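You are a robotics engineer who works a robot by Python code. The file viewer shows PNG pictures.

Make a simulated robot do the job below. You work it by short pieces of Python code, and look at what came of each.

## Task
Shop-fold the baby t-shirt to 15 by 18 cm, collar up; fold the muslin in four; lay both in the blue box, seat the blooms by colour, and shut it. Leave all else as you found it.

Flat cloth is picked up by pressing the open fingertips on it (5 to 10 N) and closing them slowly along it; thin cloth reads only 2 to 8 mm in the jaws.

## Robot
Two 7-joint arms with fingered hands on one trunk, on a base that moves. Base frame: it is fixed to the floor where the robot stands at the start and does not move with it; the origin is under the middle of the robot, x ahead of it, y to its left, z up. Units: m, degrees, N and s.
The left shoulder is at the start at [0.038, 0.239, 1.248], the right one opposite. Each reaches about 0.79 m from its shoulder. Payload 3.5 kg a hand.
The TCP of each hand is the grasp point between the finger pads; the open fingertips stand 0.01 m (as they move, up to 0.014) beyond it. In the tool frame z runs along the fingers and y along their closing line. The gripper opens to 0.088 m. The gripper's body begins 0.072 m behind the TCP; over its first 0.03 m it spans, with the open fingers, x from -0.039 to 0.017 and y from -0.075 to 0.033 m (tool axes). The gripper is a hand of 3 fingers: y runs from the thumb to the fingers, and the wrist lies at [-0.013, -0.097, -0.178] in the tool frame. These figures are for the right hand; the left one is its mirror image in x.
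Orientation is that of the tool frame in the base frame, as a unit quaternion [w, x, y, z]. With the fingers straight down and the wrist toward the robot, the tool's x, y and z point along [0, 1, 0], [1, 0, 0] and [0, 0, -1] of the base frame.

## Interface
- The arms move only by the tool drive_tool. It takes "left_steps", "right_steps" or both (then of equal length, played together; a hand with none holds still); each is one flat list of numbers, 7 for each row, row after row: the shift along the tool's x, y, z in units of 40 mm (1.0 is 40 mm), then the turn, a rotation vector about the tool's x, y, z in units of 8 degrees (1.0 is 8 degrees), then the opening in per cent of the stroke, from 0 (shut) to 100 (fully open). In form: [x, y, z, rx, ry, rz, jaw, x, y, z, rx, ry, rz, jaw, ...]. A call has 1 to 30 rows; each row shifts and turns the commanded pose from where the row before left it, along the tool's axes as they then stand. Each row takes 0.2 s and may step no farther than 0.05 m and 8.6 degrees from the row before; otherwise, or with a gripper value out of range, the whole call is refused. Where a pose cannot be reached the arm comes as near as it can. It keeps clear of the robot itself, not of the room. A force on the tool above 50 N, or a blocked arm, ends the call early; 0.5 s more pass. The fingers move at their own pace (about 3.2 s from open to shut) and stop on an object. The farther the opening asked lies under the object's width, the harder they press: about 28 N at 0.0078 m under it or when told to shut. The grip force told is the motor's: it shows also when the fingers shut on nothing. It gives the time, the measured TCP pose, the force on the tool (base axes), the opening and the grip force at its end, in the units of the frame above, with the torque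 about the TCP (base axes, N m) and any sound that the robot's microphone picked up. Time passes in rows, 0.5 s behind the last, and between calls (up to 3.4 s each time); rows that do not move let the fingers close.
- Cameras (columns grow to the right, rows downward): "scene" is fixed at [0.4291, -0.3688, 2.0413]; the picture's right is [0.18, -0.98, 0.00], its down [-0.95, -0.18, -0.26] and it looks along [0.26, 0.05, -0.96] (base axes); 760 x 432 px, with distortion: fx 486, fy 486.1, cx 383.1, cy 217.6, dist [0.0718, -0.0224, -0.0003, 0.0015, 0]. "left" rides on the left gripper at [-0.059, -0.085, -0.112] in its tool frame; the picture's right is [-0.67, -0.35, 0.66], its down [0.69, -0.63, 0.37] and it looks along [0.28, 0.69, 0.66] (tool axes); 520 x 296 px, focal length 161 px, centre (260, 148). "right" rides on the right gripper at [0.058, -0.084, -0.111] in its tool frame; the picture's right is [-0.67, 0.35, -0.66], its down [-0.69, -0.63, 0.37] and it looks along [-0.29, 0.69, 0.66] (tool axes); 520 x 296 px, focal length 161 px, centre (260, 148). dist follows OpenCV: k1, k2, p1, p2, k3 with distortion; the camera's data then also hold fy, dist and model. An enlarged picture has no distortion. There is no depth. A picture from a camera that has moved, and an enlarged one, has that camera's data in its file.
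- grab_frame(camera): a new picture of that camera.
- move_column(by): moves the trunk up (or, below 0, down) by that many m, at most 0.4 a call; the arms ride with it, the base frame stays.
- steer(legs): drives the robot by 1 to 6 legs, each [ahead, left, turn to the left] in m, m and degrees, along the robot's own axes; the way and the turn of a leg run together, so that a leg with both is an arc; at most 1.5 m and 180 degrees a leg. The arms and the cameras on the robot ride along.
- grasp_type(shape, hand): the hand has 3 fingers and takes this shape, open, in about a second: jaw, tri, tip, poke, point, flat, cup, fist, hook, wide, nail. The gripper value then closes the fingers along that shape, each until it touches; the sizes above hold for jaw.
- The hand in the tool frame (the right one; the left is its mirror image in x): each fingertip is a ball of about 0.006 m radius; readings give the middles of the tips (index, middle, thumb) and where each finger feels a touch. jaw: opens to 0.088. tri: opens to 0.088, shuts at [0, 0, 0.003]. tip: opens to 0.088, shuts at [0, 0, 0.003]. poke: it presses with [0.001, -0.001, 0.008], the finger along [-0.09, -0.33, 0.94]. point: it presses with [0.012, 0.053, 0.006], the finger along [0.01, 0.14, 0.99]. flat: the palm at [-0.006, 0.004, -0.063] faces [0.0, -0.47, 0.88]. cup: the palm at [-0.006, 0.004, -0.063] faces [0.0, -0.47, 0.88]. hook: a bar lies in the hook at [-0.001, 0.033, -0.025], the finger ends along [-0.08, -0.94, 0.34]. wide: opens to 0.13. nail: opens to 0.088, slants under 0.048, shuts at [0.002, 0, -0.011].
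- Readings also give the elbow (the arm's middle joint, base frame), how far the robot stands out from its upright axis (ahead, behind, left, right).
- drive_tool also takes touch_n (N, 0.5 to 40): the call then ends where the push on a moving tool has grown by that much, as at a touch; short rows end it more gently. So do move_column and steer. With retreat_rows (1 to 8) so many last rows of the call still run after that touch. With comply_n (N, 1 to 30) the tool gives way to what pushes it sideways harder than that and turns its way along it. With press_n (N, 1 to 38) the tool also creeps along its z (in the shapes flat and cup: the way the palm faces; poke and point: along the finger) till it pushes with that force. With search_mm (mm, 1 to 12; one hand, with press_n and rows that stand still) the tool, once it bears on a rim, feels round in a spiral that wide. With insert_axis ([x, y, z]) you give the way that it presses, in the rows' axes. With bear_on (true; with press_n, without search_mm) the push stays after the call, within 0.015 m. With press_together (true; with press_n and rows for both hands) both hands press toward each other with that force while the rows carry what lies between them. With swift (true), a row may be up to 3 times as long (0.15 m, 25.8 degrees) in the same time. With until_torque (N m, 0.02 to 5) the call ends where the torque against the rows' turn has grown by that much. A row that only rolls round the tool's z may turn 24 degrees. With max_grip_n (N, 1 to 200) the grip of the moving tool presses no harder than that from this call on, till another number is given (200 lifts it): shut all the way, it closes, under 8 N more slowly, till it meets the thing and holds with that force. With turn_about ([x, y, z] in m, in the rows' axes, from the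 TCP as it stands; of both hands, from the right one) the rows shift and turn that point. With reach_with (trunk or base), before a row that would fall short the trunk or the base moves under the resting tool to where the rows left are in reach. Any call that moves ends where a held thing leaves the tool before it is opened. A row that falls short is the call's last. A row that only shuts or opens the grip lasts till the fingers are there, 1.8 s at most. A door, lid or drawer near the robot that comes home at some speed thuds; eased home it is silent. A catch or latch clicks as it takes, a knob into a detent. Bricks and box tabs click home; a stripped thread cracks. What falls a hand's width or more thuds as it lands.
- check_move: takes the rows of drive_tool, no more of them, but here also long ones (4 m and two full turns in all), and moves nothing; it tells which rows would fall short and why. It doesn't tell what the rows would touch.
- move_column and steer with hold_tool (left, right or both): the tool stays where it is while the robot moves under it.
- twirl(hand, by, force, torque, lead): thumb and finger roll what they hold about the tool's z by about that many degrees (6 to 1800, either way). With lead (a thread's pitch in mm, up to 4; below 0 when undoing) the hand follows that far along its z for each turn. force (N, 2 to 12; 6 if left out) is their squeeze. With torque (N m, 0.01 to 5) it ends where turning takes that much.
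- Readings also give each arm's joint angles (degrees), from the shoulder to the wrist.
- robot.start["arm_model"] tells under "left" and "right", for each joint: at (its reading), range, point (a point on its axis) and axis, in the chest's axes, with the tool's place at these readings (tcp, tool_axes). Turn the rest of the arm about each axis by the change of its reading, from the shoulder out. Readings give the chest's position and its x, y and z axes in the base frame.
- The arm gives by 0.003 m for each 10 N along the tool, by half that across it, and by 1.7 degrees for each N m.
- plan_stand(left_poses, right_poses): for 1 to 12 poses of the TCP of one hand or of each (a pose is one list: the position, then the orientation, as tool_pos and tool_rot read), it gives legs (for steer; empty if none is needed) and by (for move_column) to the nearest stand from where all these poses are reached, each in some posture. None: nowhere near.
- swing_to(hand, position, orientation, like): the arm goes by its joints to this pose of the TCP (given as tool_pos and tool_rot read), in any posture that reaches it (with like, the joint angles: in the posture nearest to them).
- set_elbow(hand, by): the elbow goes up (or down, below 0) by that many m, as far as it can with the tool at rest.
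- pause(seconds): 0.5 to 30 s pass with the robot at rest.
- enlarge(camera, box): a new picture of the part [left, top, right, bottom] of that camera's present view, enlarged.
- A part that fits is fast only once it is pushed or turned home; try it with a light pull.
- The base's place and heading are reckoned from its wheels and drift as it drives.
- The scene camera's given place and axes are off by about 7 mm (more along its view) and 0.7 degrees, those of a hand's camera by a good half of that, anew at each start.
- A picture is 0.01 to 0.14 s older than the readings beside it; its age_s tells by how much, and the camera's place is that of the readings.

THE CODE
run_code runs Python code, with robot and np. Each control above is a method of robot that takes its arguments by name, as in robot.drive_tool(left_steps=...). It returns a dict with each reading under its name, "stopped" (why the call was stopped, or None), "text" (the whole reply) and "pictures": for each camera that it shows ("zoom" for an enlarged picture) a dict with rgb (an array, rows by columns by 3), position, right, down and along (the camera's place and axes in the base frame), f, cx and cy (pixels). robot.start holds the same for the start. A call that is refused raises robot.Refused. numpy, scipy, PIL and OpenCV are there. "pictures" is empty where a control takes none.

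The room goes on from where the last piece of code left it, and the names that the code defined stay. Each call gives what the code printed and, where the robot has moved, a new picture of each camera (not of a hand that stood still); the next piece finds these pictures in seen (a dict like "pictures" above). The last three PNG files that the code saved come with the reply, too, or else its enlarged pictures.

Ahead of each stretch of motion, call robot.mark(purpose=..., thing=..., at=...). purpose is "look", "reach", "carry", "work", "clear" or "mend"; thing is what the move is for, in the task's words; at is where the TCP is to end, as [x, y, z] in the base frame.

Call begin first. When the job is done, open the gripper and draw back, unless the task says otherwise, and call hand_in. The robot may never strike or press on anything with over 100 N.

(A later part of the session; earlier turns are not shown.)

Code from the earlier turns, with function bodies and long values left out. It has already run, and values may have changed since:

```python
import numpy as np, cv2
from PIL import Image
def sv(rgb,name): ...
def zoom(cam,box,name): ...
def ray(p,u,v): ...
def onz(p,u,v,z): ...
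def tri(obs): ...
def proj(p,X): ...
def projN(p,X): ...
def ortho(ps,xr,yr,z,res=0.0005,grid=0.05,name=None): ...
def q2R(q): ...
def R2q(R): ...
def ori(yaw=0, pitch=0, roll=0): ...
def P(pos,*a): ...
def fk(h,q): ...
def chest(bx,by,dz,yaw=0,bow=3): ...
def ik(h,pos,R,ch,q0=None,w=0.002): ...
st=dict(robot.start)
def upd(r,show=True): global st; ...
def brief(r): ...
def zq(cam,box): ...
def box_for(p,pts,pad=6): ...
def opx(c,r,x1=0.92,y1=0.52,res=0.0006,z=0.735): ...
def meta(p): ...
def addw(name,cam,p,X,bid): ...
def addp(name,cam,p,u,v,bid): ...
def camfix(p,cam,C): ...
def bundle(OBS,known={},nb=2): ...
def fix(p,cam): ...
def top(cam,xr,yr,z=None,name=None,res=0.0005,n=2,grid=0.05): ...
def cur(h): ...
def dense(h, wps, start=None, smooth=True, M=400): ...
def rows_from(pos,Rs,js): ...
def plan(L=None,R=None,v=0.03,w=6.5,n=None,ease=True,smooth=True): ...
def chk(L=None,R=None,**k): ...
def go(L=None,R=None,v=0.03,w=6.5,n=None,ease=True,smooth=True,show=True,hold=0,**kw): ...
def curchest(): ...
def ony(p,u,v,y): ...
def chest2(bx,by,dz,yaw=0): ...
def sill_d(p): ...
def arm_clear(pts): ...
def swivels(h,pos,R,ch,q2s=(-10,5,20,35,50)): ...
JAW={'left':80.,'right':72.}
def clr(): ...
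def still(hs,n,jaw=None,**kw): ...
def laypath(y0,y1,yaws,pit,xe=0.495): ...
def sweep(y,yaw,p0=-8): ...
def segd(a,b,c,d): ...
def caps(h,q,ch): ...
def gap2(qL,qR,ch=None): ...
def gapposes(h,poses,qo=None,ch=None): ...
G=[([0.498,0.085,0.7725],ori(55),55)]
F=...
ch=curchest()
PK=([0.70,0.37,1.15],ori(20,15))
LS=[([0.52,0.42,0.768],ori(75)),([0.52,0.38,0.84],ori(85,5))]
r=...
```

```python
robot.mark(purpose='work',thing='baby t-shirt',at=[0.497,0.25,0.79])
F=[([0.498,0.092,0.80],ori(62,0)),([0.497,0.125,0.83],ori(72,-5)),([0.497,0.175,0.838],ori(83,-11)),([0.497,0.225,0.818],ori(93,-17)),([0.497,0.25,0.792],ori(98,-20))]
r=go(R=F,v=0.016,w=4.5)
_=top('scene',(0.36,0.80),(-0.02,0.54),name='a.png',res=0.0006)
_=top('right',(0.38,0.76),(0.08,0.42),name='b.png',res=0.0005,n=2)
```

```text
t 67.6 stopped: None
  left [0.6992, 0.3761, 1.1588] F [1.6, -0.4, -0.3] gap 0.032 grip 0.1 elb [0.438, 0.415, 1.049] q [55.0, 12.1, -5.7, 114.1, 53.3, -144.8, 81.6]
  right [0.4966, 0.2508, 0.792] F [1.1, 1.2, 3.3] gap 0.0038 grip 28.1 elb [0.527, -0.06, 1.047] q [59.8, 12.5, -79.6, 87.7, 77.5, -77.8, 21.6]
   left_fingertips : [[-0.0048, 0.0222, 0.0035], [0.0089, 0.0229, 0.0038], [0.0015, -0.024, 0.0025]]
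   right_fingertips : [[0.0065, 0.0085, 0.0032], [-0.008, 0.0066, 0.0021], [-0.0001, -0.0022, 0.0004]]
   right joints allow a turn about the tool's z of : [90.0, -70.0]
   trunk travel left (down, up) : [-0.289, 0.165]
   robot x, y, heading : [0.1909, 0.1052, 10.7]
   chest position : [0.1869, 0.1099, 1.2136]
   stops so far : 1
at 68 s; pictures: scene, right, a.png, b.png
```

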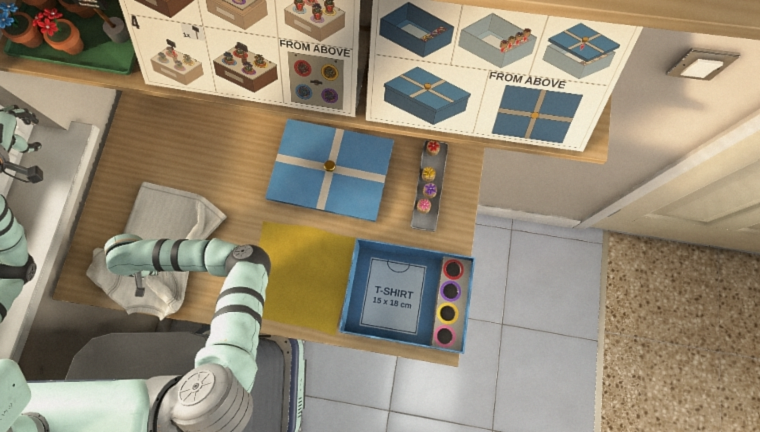

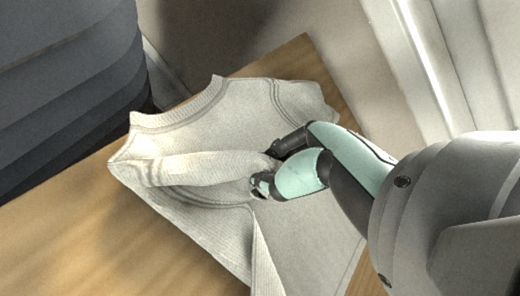

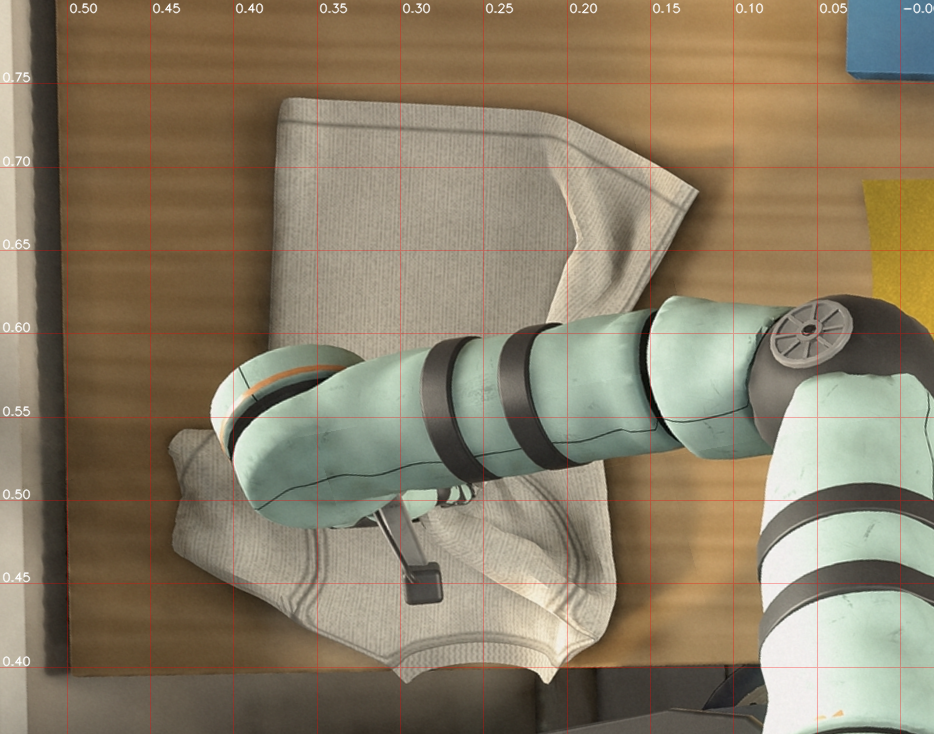

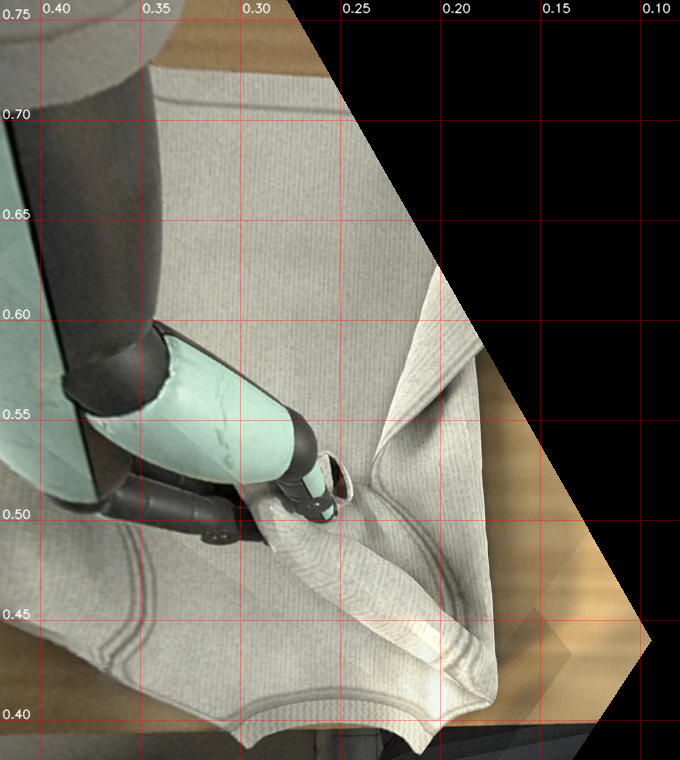

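```python
r=go(R=[([0.497,0.251,0.782],ori(100,-14),0),([0.497,0.251,0.782],ori(100,-12),35,0.04)],n=8,ease=False,smooth=False)
_=top('right',(0.38,0.66),(0.12,0.42),name='b.png',res=0.0004,n=2)
za=zoom('right',[90,90,330,250],'a.png'); Image.open('a.png').resize((1040,592),Image.BICUBIC).save('a.png')
```

```text
t 69.7 stopped: None
  left [0.6993, 0.3759, 1.1588] F [1.6, -0.6, -0.3] gap 0.032 grip 0.1 elb [0.438, 0.415, 1.049] q [55.0, 12.1, -5.7, 114.1, 53.3, -144.8, 81.6]
  right [0.4963, 0.2497, 0.7819] F [1.8, 2.0, 1.9] gap 0.0289 grip 0.0 elb [0.519, -0.088, 1.03] q [54.7, 16.3, -77.7, 90.2, 72.7, -68.5, 13.4]
   left_fingertips : [[-0.0048, 0.0222, 0.0035], [0.0089, 0.0229, 0.0038], [0.0015, -0.024, 0.0025]]
   right_fingertips : [[0.0048, 0.0205, 0.0036], [-0.0103, 0.0206, 0.0027], [-0.0006, -0.0219, 0.0031]]
   right joints allow a turn about the tool's z of : [90.0, -80.0]
   trunk travel left (down, up) : [-0.289, 0.165]
   robot x, y, heading : [0.1909, 0.1052, 10.7]
   chest position : [0.1869, 0.1098, 1.2136]
   stops so far : 1
(296, 520, 3)
at 70 s; pictures: scene, right, b.png, a.png
```

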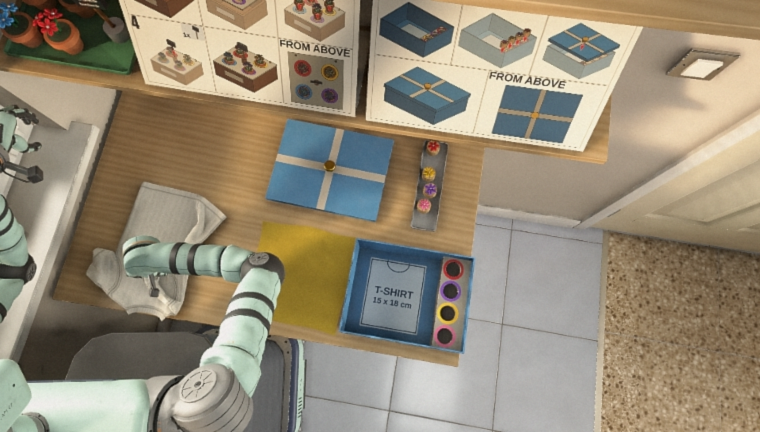

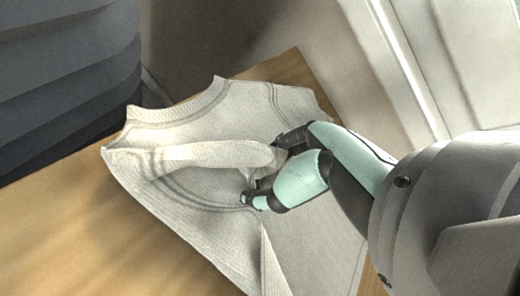

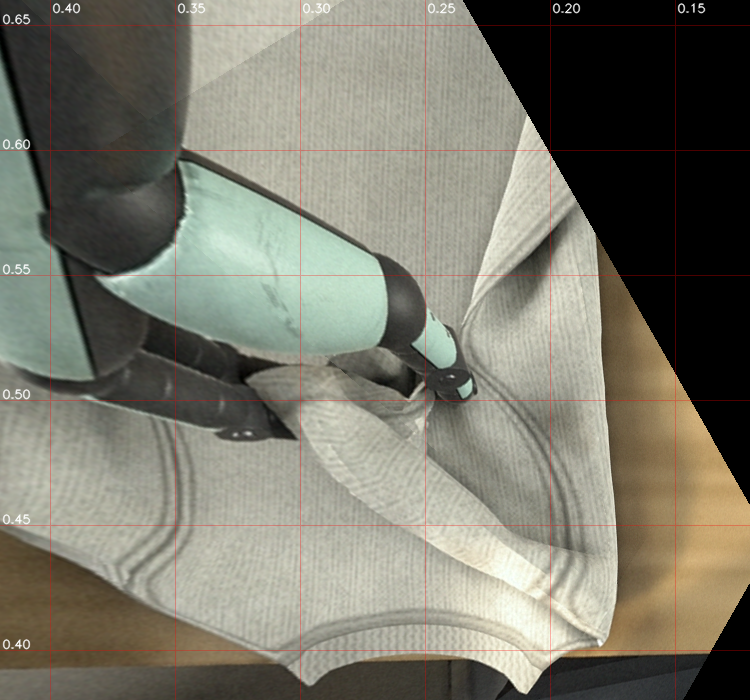

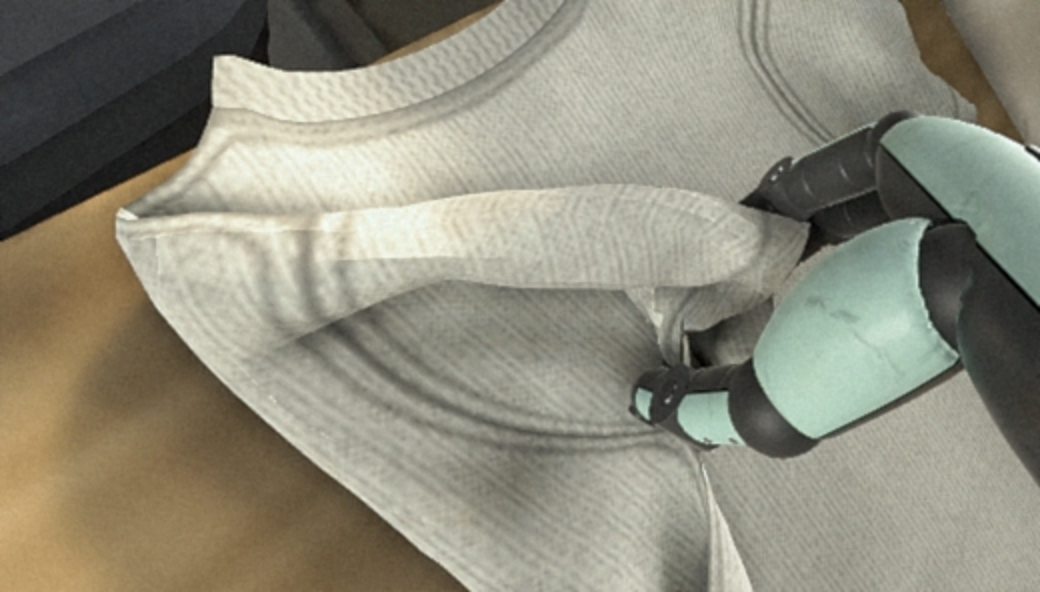

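```python
robot.mark(purpose='work',thing='baby t-shirt',at=[0.485,0.315,0.785])
C=[([0.494,0.275,0.781],ori(101,-4),35),([0.483,0.32,0.782],ori(100,2),35)]
H=[([0.49,0.325,0.815],ori(97,2),33),([0.60,0.23,0.84],ori(90,0),30),([0.684,0.135,0.80],ori(85,0),28)]
print(gapposes('right',C+H)); r=chk(R=C+H)
if 'every row' in r['text']:
    r=go(R=C,v=0.012,show=False); print(r['stopped'])
    robot.mark(purpose='reach',thing='baby t-shirt',at=[0.684,0.135,0.77])
    r=go(R=H,v=0.03)
    _=top('scene',(0.36,0.80),(-0.02,0.54),name='a.png',res=0.0006)
    _=top('right',(0.55,0.78),(0.05,0.32),name='b.png',res=0.0003,n=2)
```

```text
[(0.0, 0.13), (0.0, 0.107), (0.0, 0.085), (0.0, 0.191), (0.0, 0.291)]
20 rows; every row is in reach
right fingertips at the last pose, as now bent (base frame): [[0.681, 0.158, 0.798], [0.696, 0.156, 0.798], [0.683, 0.114, 0.797]]
None
t 75.8 stopped: None
  left [0.6995, 0.3752, 1.1589] F [1.6, -0.3, -0.3] gap 0.032 grip 0.1 elb [0.438, 0.415, 1.049] q [55.0, 12.1, -5.7, 114.1, 53.3, -144.9, 81.6]
  right [0.6844, 0.135, 0.8008] F [1.7, 2.8, 0.1] gap 0.0248 grip 0.2 elb [0.524, -0.191, 1.051] q [50.1, 35.4, -60.5, 78.7, 93.4, -53.8, -21.4]
   left_fingertips : [[-0.0048, 0.0222, 0.0035], [0.0089, 0.0229, 0.0038], [0.0015, -0.024, 0.0025]]
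   right_fingertips : [[0.0048, 0.0179, 0.0024], [-0.0092, 0.0186, 0.0022], [-0.0006, -0.0183, 0.0031]]
   right joints allow a turn about the tool's z of : [140.0, -70.0]
   trunk travel left (down, up) : [-0.289, 0.165]
   robot x, y, heading : [0.1909, 0.1052, 10.7]
   chest position : [0.1873, 0.109, 1.2136]
   stops so far : 1
at 76 s; pictures: scene, right, a.png, b.png
```

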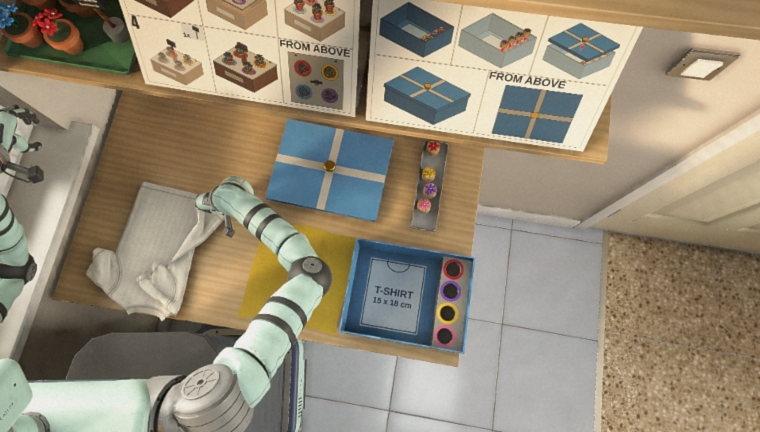

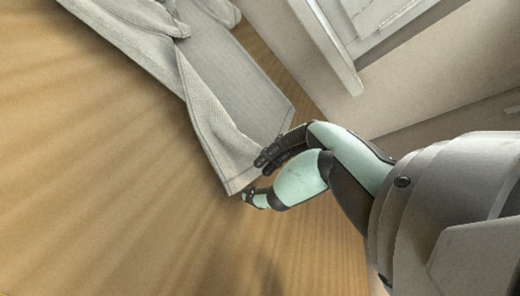

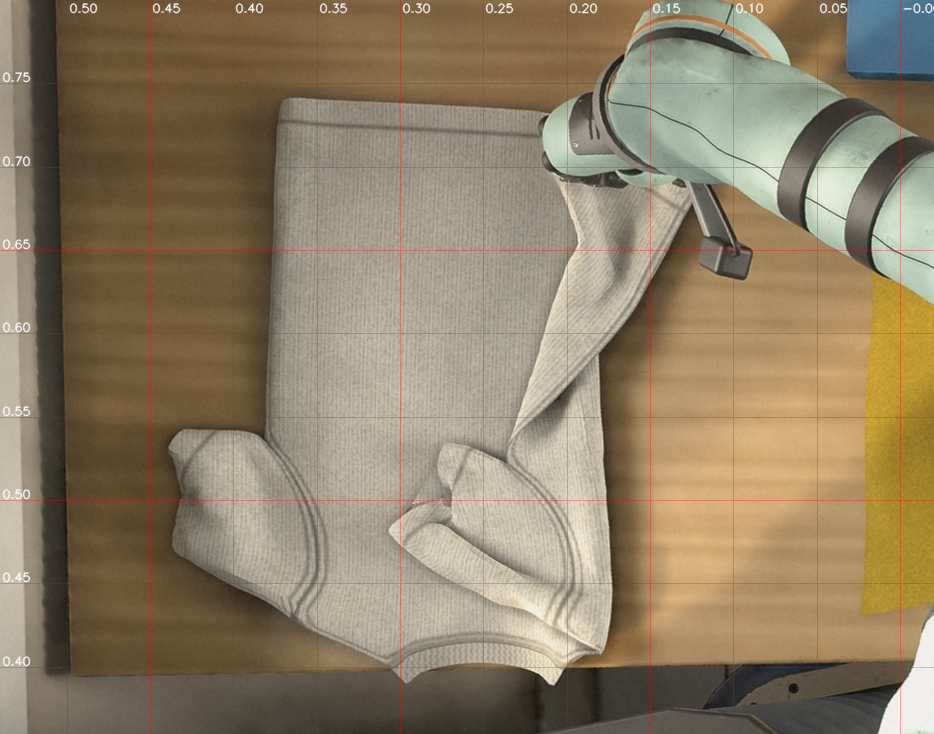

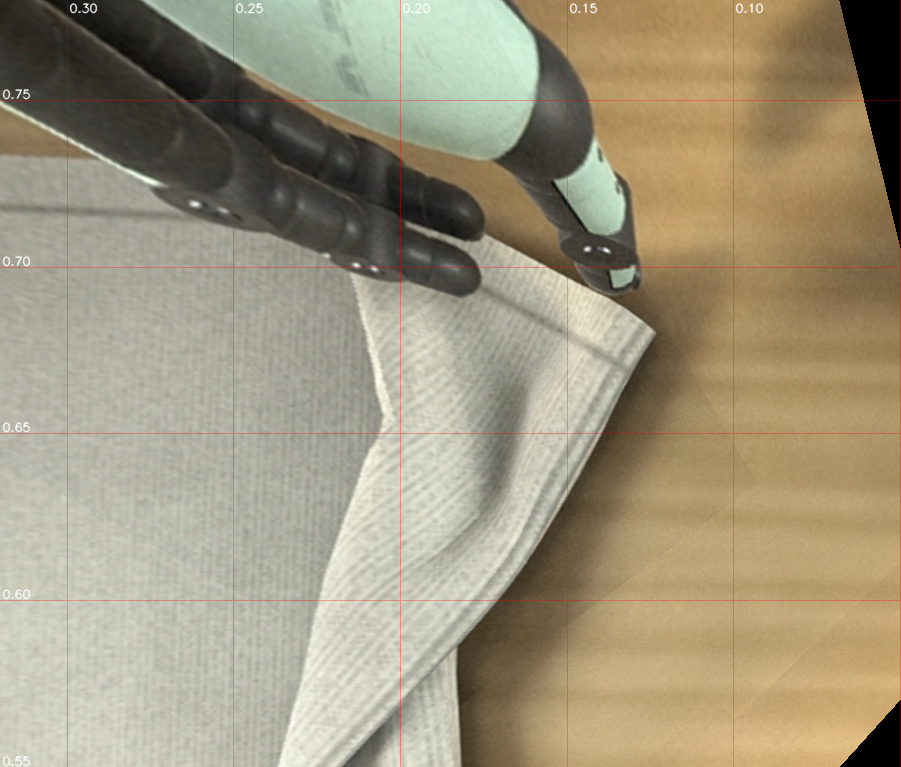

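```python
def pinch(tg,n_close=8,press=6,zs=0.774,hold=5,show=True):
    # tg: {'left':(xy,R,jaw),...}
    a={('L' if h=='left' else 'R'):[([*v[0],zs],v[1],v[2])] for h,v in tg.items()}
    r=go(**a,v=0.014,hold=hold,press_n=press,show=False) if False else go(**a,v=0.016,show=False)
    if r['stopped']: return r
    r=still(list(tg),hold,press_n=press,show=False); print('pressed',[(st[h+'_tool_pos'],st[h+'_contact_force']) for h in tg],r['stopped'])
    if r['stopped']: return r
    return still(list(tg),n_close,jaw=0,press_n=press,show=show)
r=pinch({'right':((0.677,0.127),ori(90),28)})
za=zoom('right',[170,110,350,240],'a.png')
```

```text
pressed [([0.6769, 0.1274, 0.7715], [1.7, -1.4, 6.7])] None
t 81.1 stopped: None
  left [0.6994, 0.3754, 1.1589] F [1.3, -0.3, -0.2] gap 0.032 grip 0.1 elb [0.438, 0.415, 1.05] q [55.0, 12.1, -5.7, 114.1, 53.3, -144.8, 81.6]
  right [0.6775, 0.1276, 0.77] F [0.9, 2.0, 5.4] gap 0.0065 grip 27.2 elb [0.516, -0.183, 1.037] q [47.8, 32.9, -60.1, 73.2, 97.3, -54.3, -32.7]
   left_mean force : [1.28, -0.34, -0.13]
   left_fingertips : [[-0.0048, 0.0222, 0.0035], [0.0089, 0.0229, 0.0038], [0.0015, -0.024, 0.0025]]
   right_mean force : [0.34, 1.26, 5.34]
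   right_fingertips : [[0.0059, 0.0074, 0.0024], [-0.0078, 0.0054, 0.0013], [0.0012, -0.0042, 0.0007]]
   right joints allow a turn about the tool's z of : [130.0, -60.0]
   trunk travel left (down, up) : [-0.289, 0.165]
   robot x, y, heading : [0.1909, 0.1052, 10.7]
   chest position : [0.1869, 0.1092, 1.2136]
   stops so far : 1
(296, 520, 3)
at 81 s; pictures: scene, right, a.png
```

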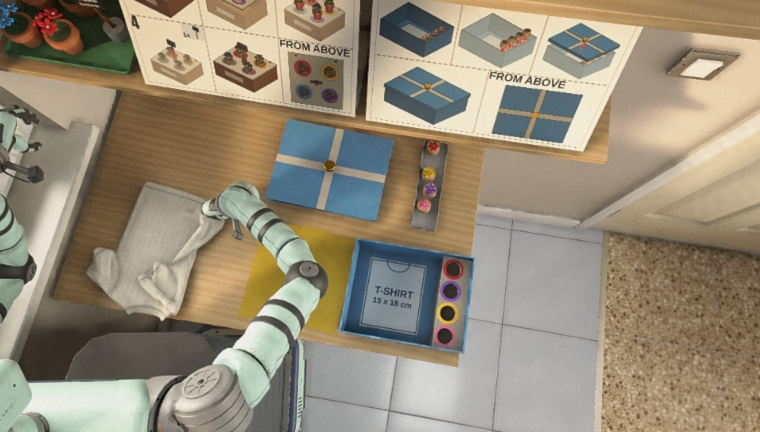

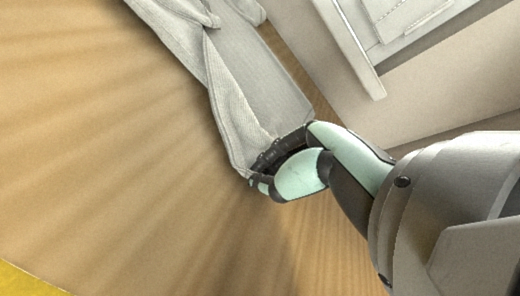

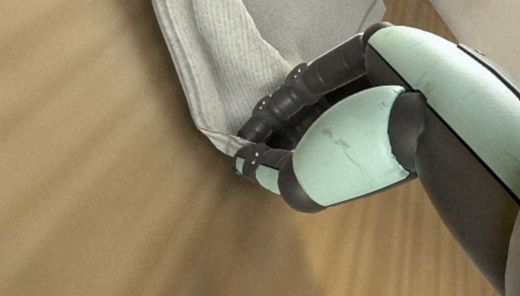

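```python
_=top('scene',(0.36,0.80),(-0.02,0.54),name='a.png',res=0.0006)
_=top('right',(0.55,0.78),(0.05,0.32),name='b.png',res=0.0003,n=2)
```

```text
at 82 s; pictures: a.png, b.png
```

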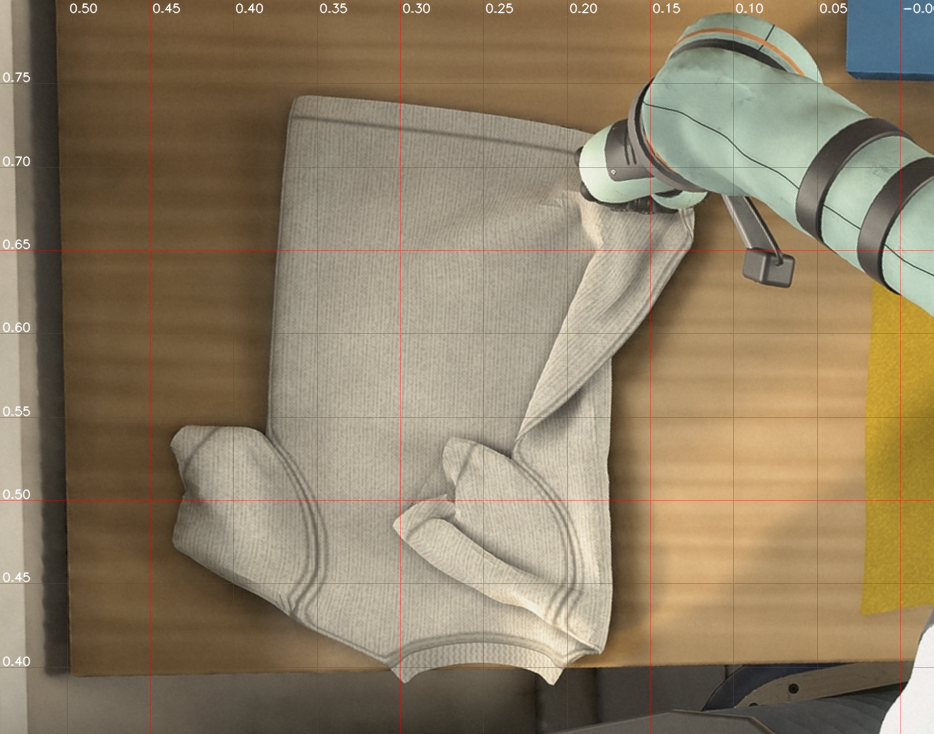

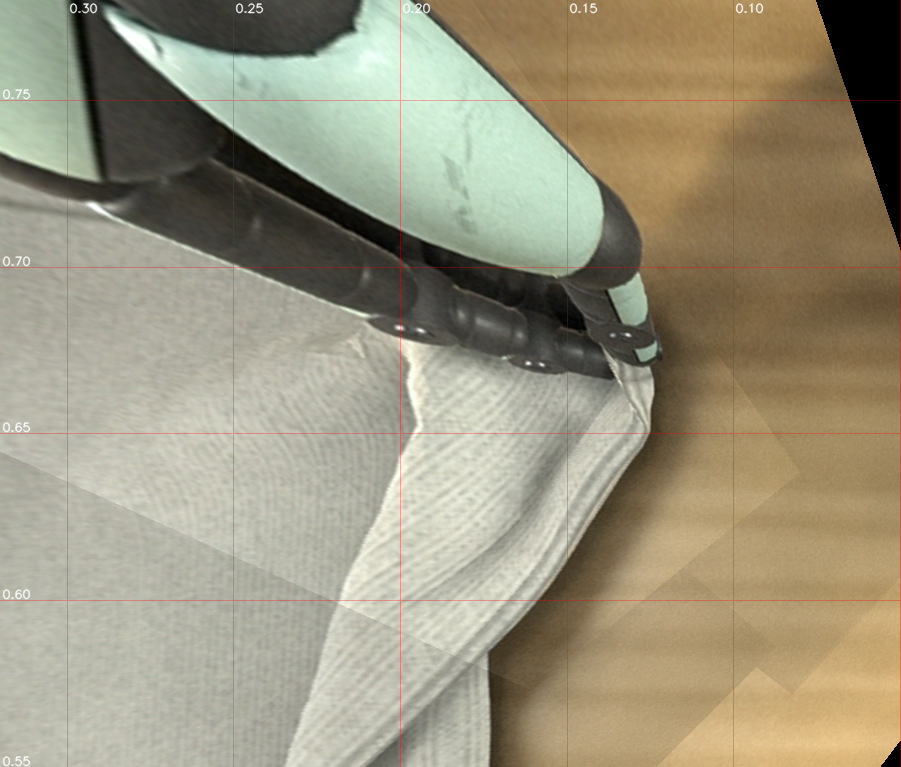

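```python
robot.mark(purpose='work',thing='baby t-shirt',at=[0.719,0.198,0.783])
F=[([0.697,0.122,0.788],ori(85,-2)),([0.718,0.135,0.803],ori(78,-8)),([0.722,0.172,0.806],ori(70,-15)),([0.721,0.198,0.784],ori(65,-20))]
r=chk(R=F)
if 'every row' in r['text']:
    r=go(R=F,v=0.012,w=4)
    _=top('scene',(0.36,0.80),(-0.02,0.54),name='a.png',res=0.0006)
    _=top('right',(0.55,0.78),(0.10,0.37),name='b.png',res=0.0003,n=2)
```

```text
7 rows; every row is in reach
right fingertips at the last pose, as now bent (base frame): [[0.719, 0.204, 0.777], [0.729, 0.198, 0.778], [0.719, 0.195, 0.782]]
t 85.7 stopped: None
  left [0.6993, 0.3758, 1.1588] F [0.2, 1.0, -0.3] gap 0.032 grip 0.2 elb [0.438, 0.415, 1.049] q [55.0, 12.0, -5.6, 114.2, 53.3, -145.0, 81.7]
  right [0.7201, 0.1972, 0.7819] F [2.5, 0.0, 1.6] gap 0.0034 grip 28.5 elb [0.544, -0.046, 1.079] q [66.0, 12.2, -69.0, 45.2, 87.5, -66.1, 7.7]
   left_fingertips : [[-0.0048, 0.0222, 0.0035], [0.0089, 0.0229, 0.0038], [0.0015, -0.024, 0.0025]]
   right_fingertips : [[0.0054, 0.0076, 0.0037], [-0.0091, 0.0049, -0.0002], [-0.0015, -0.0008, 0.001]]
   right joints allow a turn about the tool's z of : [80.0, -10.0]
   trunk travel left (down, up) : [-0.289, 0.165]
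   robot x, y, heading : [0.1909, 0.1052, 10.7]
   chest position : [0.1874, 0.1098, 1.2136]
   stops so far : 1
at 86 s; pictures: scene, right, a.png, b.png
```

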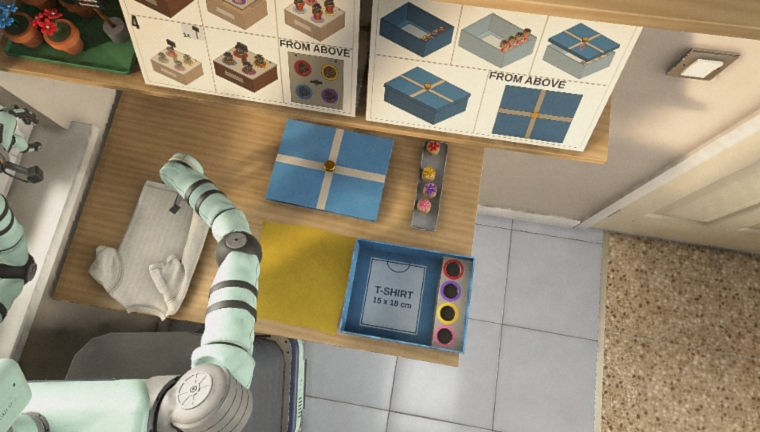

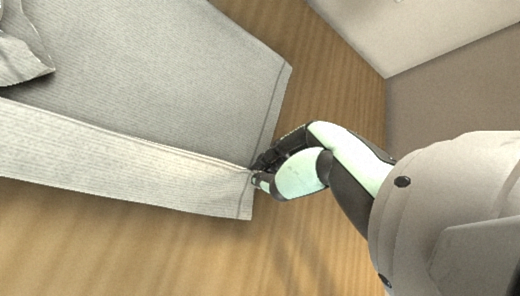

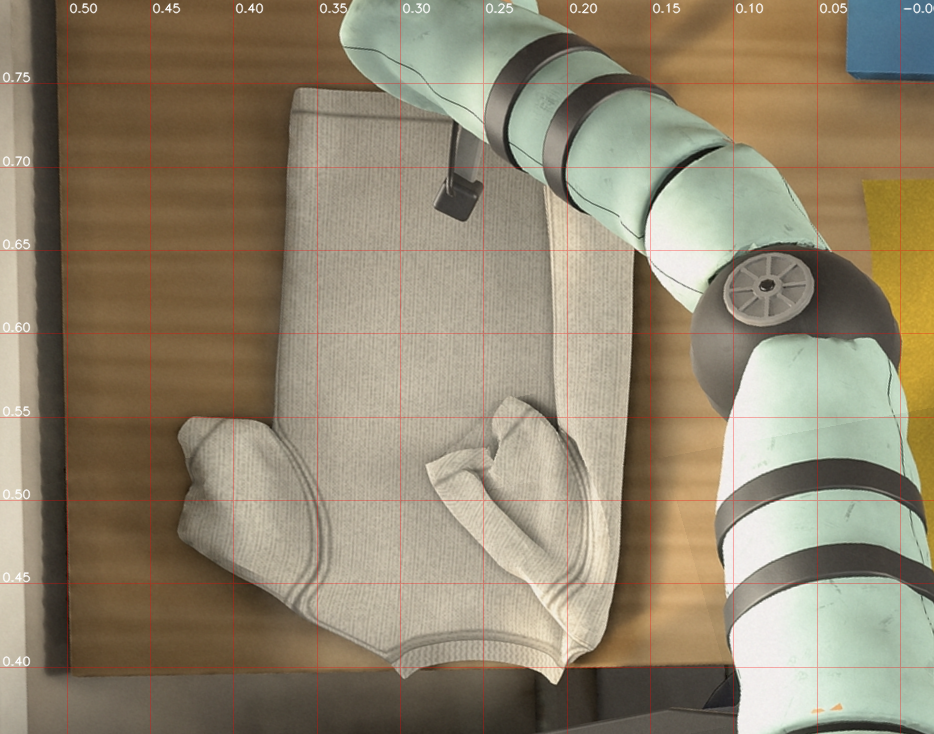

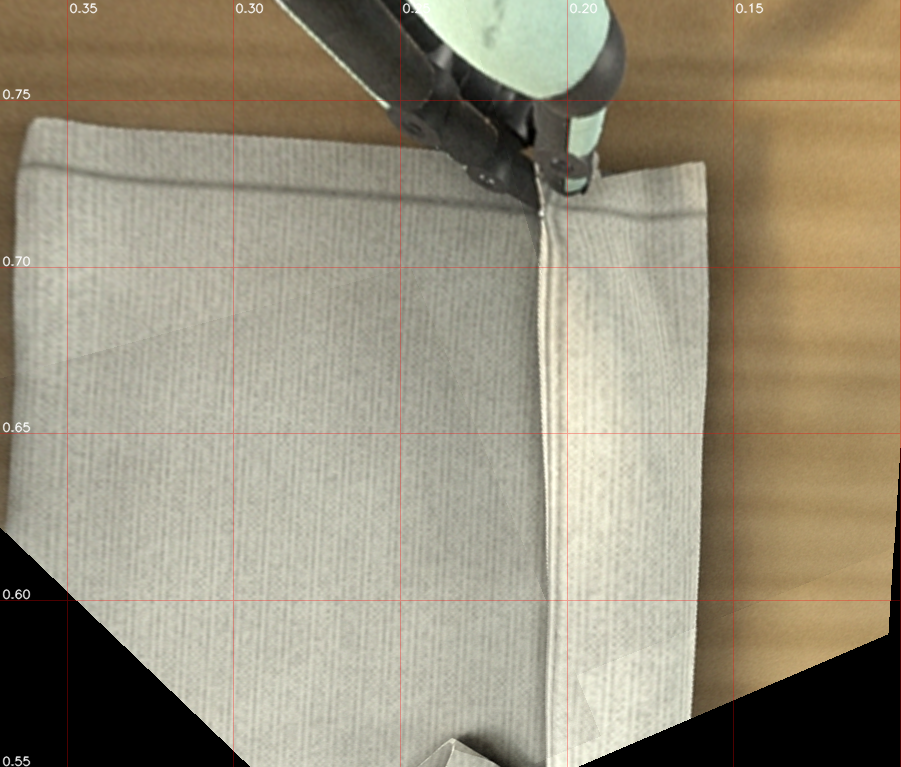

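```python
robot.mark(purpose='clear',thing='baby t-shirt',at=[0.725,0.23,0.80])
r=go(R=[([0.720,0.199,0.778],ori(66,-12),0),([0.720,0.200,0.778],ori(66,-10),25,0.03)],n=6,ease=False,smooth=False,show=False); print(r['stopped'])
C=[([0.724,0.222,0.779],ori(66,-2),25),([0.726,0.243,0.781],ori(66,2),25)]
H=[([0.715,0.25,0.81],ori(66,2),28),([0.61,0.34,0.83],ori(70,3),35),([0.53,0.405,0.80],ori(72,3),38)]
print(gapposes('right',C+H)); r=chk(R=C+H+[([0.535,0.425,0.768],ori(72,0))])
```

```text
None
[(0.0, 0.24), (0.0, 0.236), (0.0, 0.211), (0.0, 0.122), (0.0, 0.045)]
17 rows; every row is in reach
right fingertips at the last pose, as now bent (base frame): [[0.535, 0.443, 0.766], [0.548, 0.438, 0.766], [0.528, 0.405, 0.766]]
at 88 s; pictures: scene, right
```

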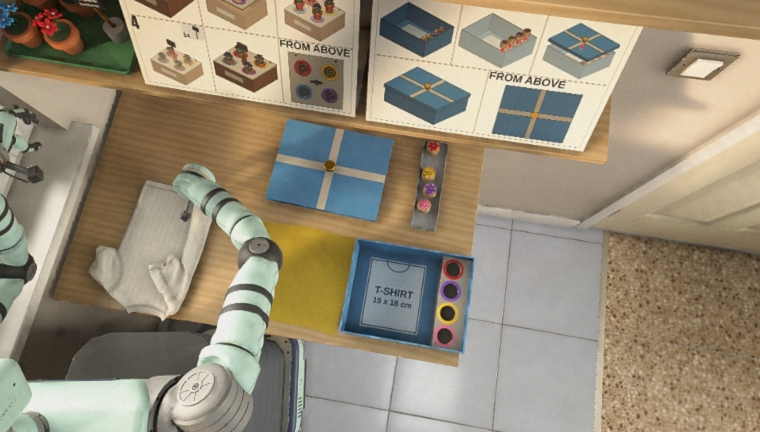

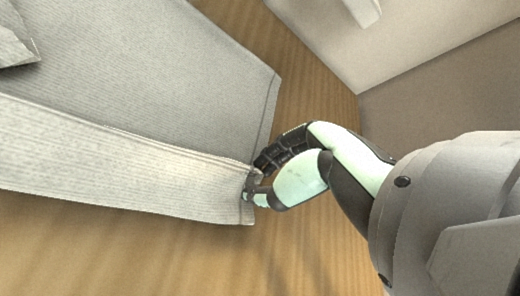

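```python
C=[([0.724,0.224,0.779],ori(66,-2),25)]
H=[([0.722,0.24,0.805],ori(66,2),28),([0.61,0.335,0.835],ori(72,3),35),([0.508,0.41,0.80],ori(78,3),40)]
print(gapposes('right',H))
r=go(R=C,v=0.012,show=False); print(r['stopped'])
robot.mark(purpose='reach',thing='baby t-shirt',at=[0.508,0.42,0.77])
r=go(R=H,v=0.028); print(gap2(st['left_joint angles'],st['right_joint angles']))
_=top('scene',(0.36,0.80),(-0.02,0.54),name='a.png',res=0.0006)
_=top('right',(0.40,0.62),(0.27,0.52),name='b.png',res=0.0003,n=2)
za=zoom('right',[150,90,350,240],'c.png'); Image.open('c.png').resize((1040,592),Image.BICUBIC).save('c.png')
```

```text
[(0.0, 0.221), (0.0, 0.125), (0.0, 0.038)]
None
t 93.4 stopped: None
  left [0.6991, 0.3767, 1.1587] F [0.4, -0.1, 0.2] gap 0.032 grip 0.0 elb [0.437, 0.42, 1.051] q [55.1, 13.1, -6.4, 114.1, 54.2, -144.8, 82.7]
  right [0.5075, 0.4094, 0.7991] F [0.8, 1.5, -0.2] gap 0.0348 grip 0.1 elb [0.494, 0.024, 1.05] q [63.1, -4.3, -81.7, 65.0, 51.7, -46.0, 38.3]
   left_fingertips : [[-0.0048, 0.0222, 0.0035], [0.0089, 0.0229, 0.0038], [0.0015, -0.024, 0.0025]]
   right_fingertips : [[0.0061, 0.0231, 0.0026], [-0.0097, 0.0241, 0.0027], [-0.0004, -0.0234, 0.003]]
   right joints allow a turn about the tool's z of : [40.0, -10.0]
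   trunk travel left (down, up) : [-0.289, 0.165]
   robot x, y, heading : [0.1909, 0.1052, 10.7]
   chest position : [0.1866, 0.1105, 1.214]
   stops so far : 1
0.04240101043692309
(296, 520, 3)
at 93 s; pictures: scene, right, a.png, b.png, c.png
```

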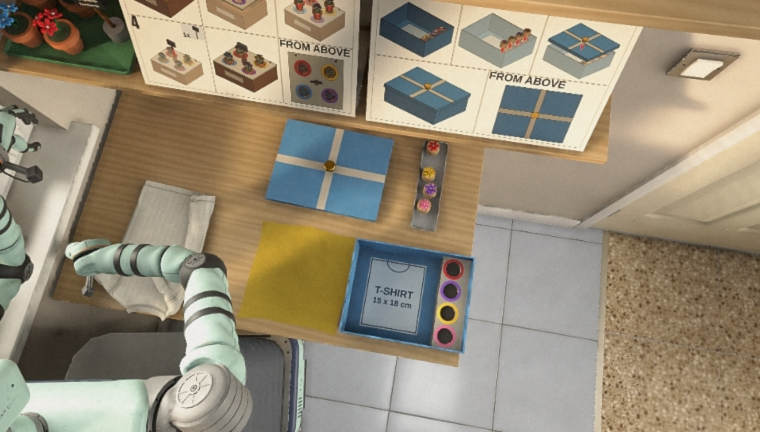

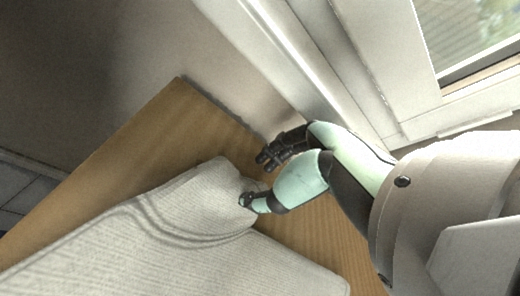

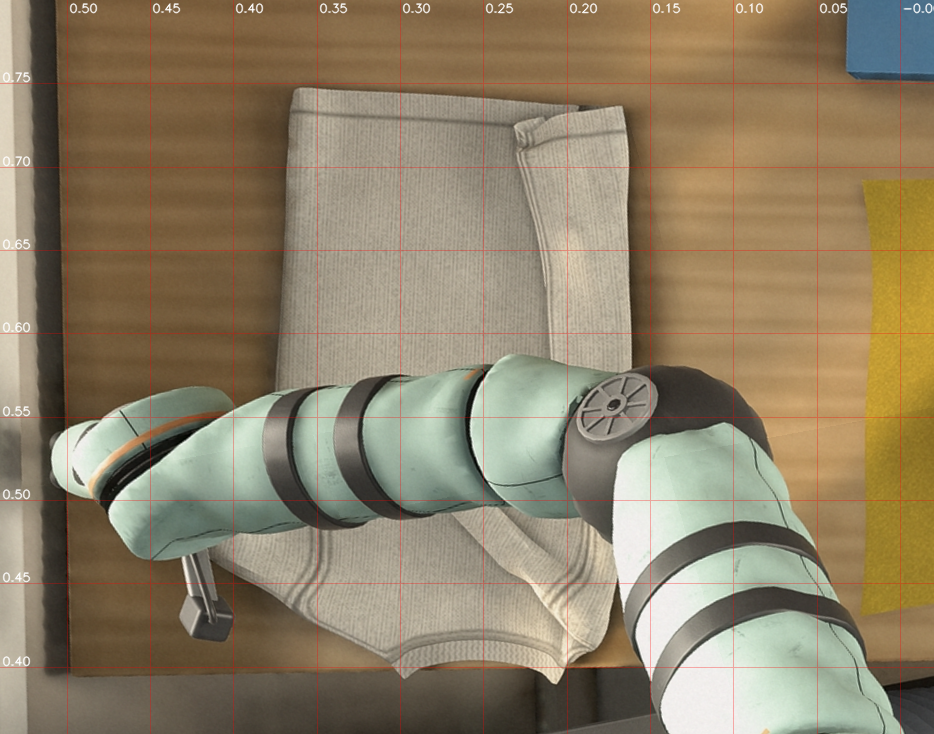

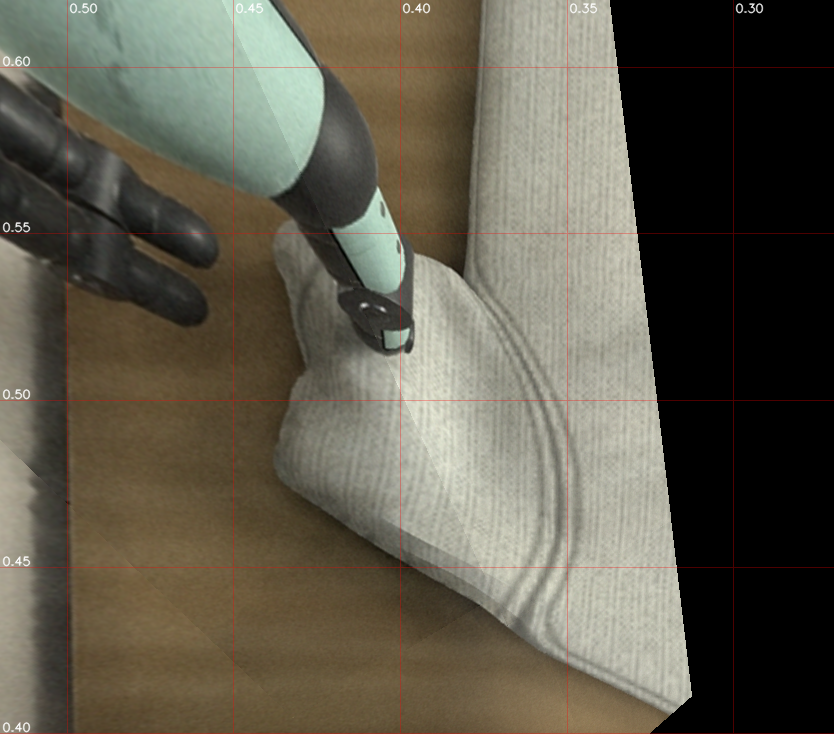

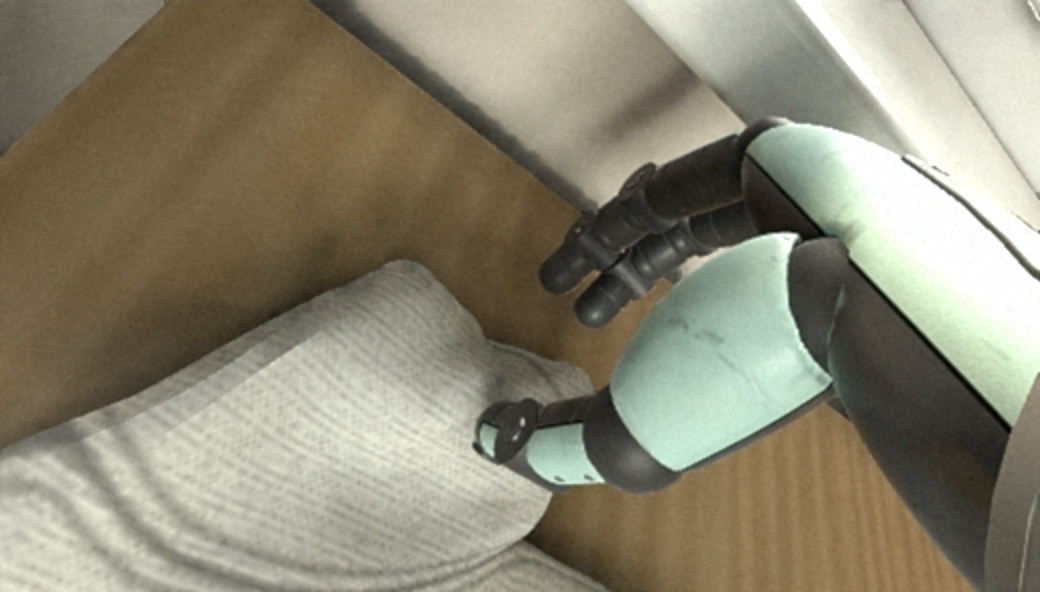

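```python
def close_shift(sh,n=8,press=6,show=True):
    # sh: {'right':dy} shift along tool y while closing
    a={}
    for h,dy in sh.items():
        js=np.linspace(JAW[h],0,n+1)[1:]
        a[h+'_steps']=[float(x) for j in js for x in [0,dy/n/0.04,0,0,0,0,j]]
    r=upd(robot.drive_tool(**a,press_n=press),show=show)
    for h in sh: JAW[h]=0.
    return r
r=go(R=[([0.508,0.417,0.776],ori(80,0),33)],v=0.014,show=False); print(r['stopped'])
if not r['stopped']:
    r=still(['right'],5,press_n=6,show=False); print(st['right_tool_pos'],st['right_contact_force'],r['stopped'])
    r=close_shift({'right':-0.011})
    _=top('scene',(0.36,0.80),(-0.02,0.54),name='a.png',res=0.0006)
    za=zoom('right',[150,90,350,240],'c.png'); Image.open('c.png').resize((1040,592),Image.BICUBIC).save('c.png')
```

```text
None
[0.5078, 0.4173, 0.7716] [1.8, -1.7, 3.9] None
t 97.5 stopped: None
  left [0.699, 0.3765, 1.159] F [0.6, 1.3, 0.7] gap 0.032 grip 0.0 elb [0.438, 0.42, 1.051] q [55.2, 13.1, -6.4, 113.9, 54.2, -144.6, 82.6]
  right [0.5055, 0.4064, 0.7702] F [2.5, 4.9, 9.2] gap 0.0042 grip 28.4 elb [0.485, 0.04, 1.052] q [64.2, -7.6, -85.5, 56.3, 59.4, -41.8, 30.3]
   left_fingertips : [[-0.0048, 0.0222, 0.0035], [0.0089, 0.0229, 0.0038], [0.0015, -0.024, 0.0025]]
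   right_fingertips : [[0.0053, 0.0042, 0.0016], [-0.0108, 0.0089, 0.0031], [-0.004, -0.0024, -0.0008]]
   right joints allow a turn about the tool's z of : [30.0, -10.0]
   trunk travel left (down, up) : [-0.289, 0.165]
   robot x, y, heading : [0.1909, 0.1052, 10.7]
   chest position : [0.1858, 0.1102, 1.2136]
   stops so far : 1
(296, 520, 3)
at 98 s; pictures: scene, right, a.png, c.png
```

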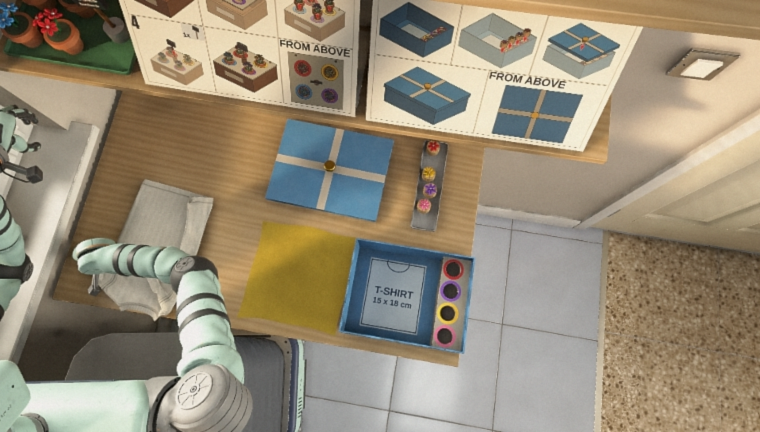

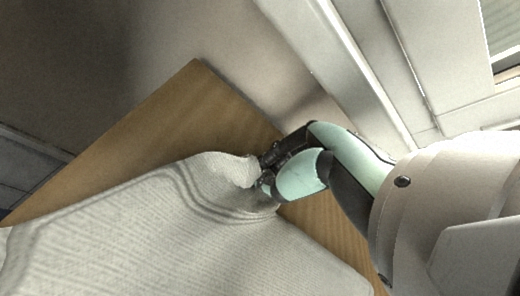

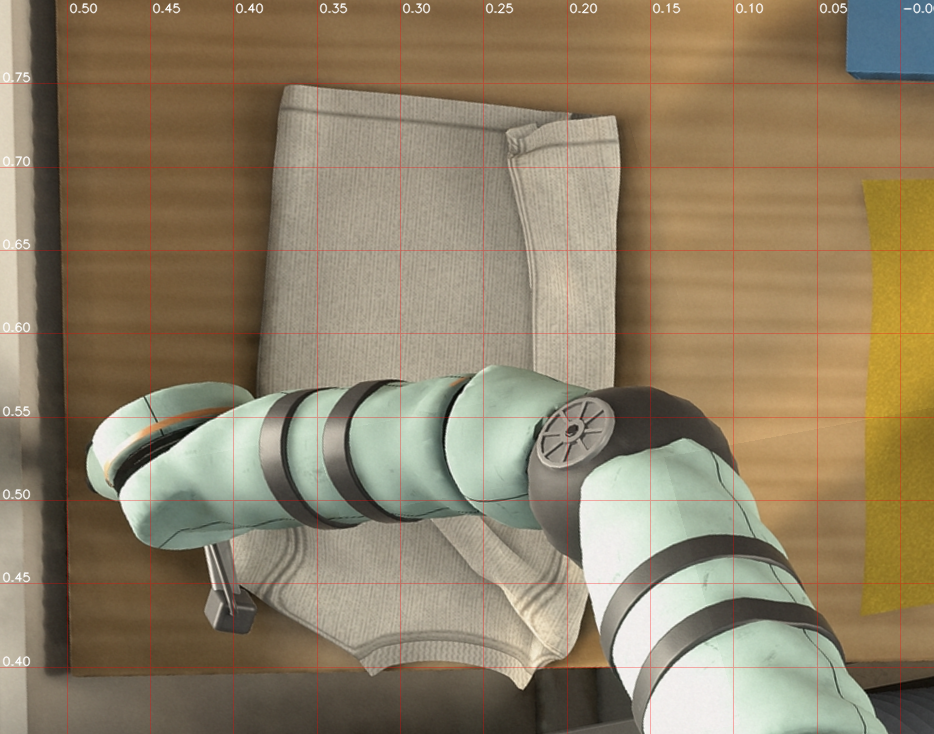

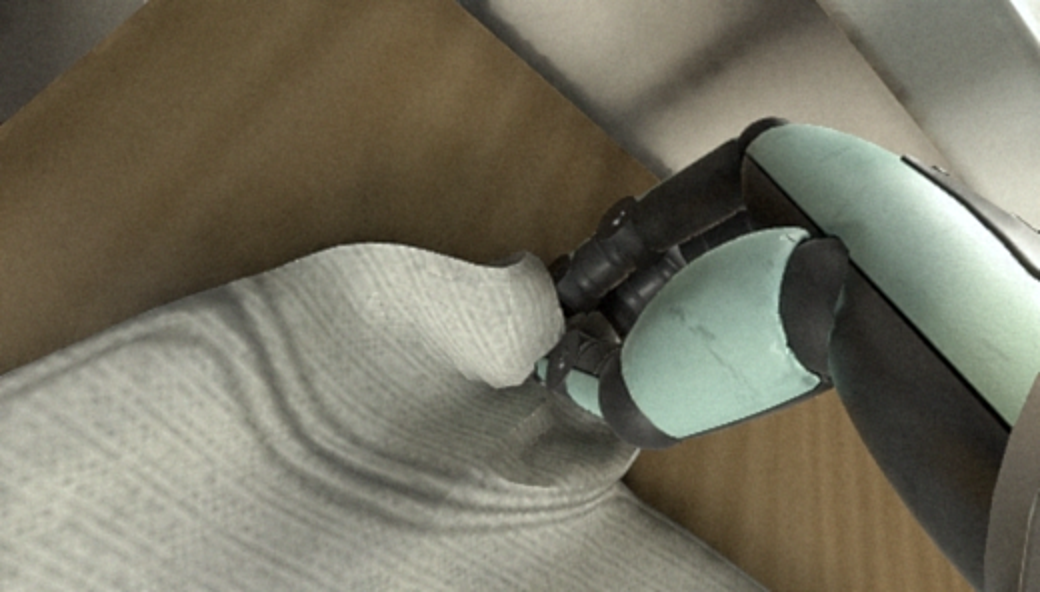

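```python
robot.mark(purpose='work',thing='baby t-shirt',at=[0.492,0.256,0.792])
F=[([0.505,0.400,0.80],ori(81,3)),([0.502,0.37,0.828],ori(82,8)),([0.498,0.325,0.838],ori(83,13)),([0.494,0.28,0.82],ori(84,17)),([0.492,0.256,0.794],ori(85,20))]
r=chk(R=F)
if 'every row' in r['text']:
    r=go(R=F,v=0.016,w=4.5)
    _=top('scene',(0.36,0.80),(-0.02,0.54),name='a.png',res=0.0006)
    _=top('right',(0.38,0.76),(0.12,0.46),name='b.png',res=0.0005,n=2)
```

```text
9 rows; every row is in reach
right fingertips at the last pose, as now bent (base frame): [[0.488, 0.26, 0.792], [0.503, 0.264, 0.792], [0.496, 0.253, 0.792]]
t 102.0 stopped: None
  left [0.6998, 0.3757, 1.1589] F [1.3, 0.4, -0.1] gap 0.032 grip 0.0 elb [0.438, 0.42, 1.051] q [55.2, 13.1, -6.3, 113.9, 54.2, -144.7, 82.7]
  right [0.4919, 0.2551, 0.7918] F [2.0, 1.3, 1.6] gap 0.001 grip 28.0 elb [0.496, -0.172, 1.011] q [44.9, 29.3, -82.2, 101.5, 26.5, -27.0, 35.1]
   left_fingertips : [[-0.0048, 0.0222, 0.0035], [0.0089, 0.0229, 0.0038], [0.0015, -0.024, 0.0025]]
   right_fingertips : [[0.0053, 0.0021, 0.0021], [-0.0049, 0.0086, 0.0036], [-0.0042, -0.0019, 0.0006]]
   right joints allow a turn about the tool's z of : [70.0, -110.0]
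   trunk travel left (down, up) : [-0.289, 0.165]
   robot x, y, heading : [0.1909, 0.1052, 10.7]
   chest position : [0.1868, 0.1094, 1.2136]
   stops so far : 1
at 102 s; pictures: scene, right, a.png, b.png
```

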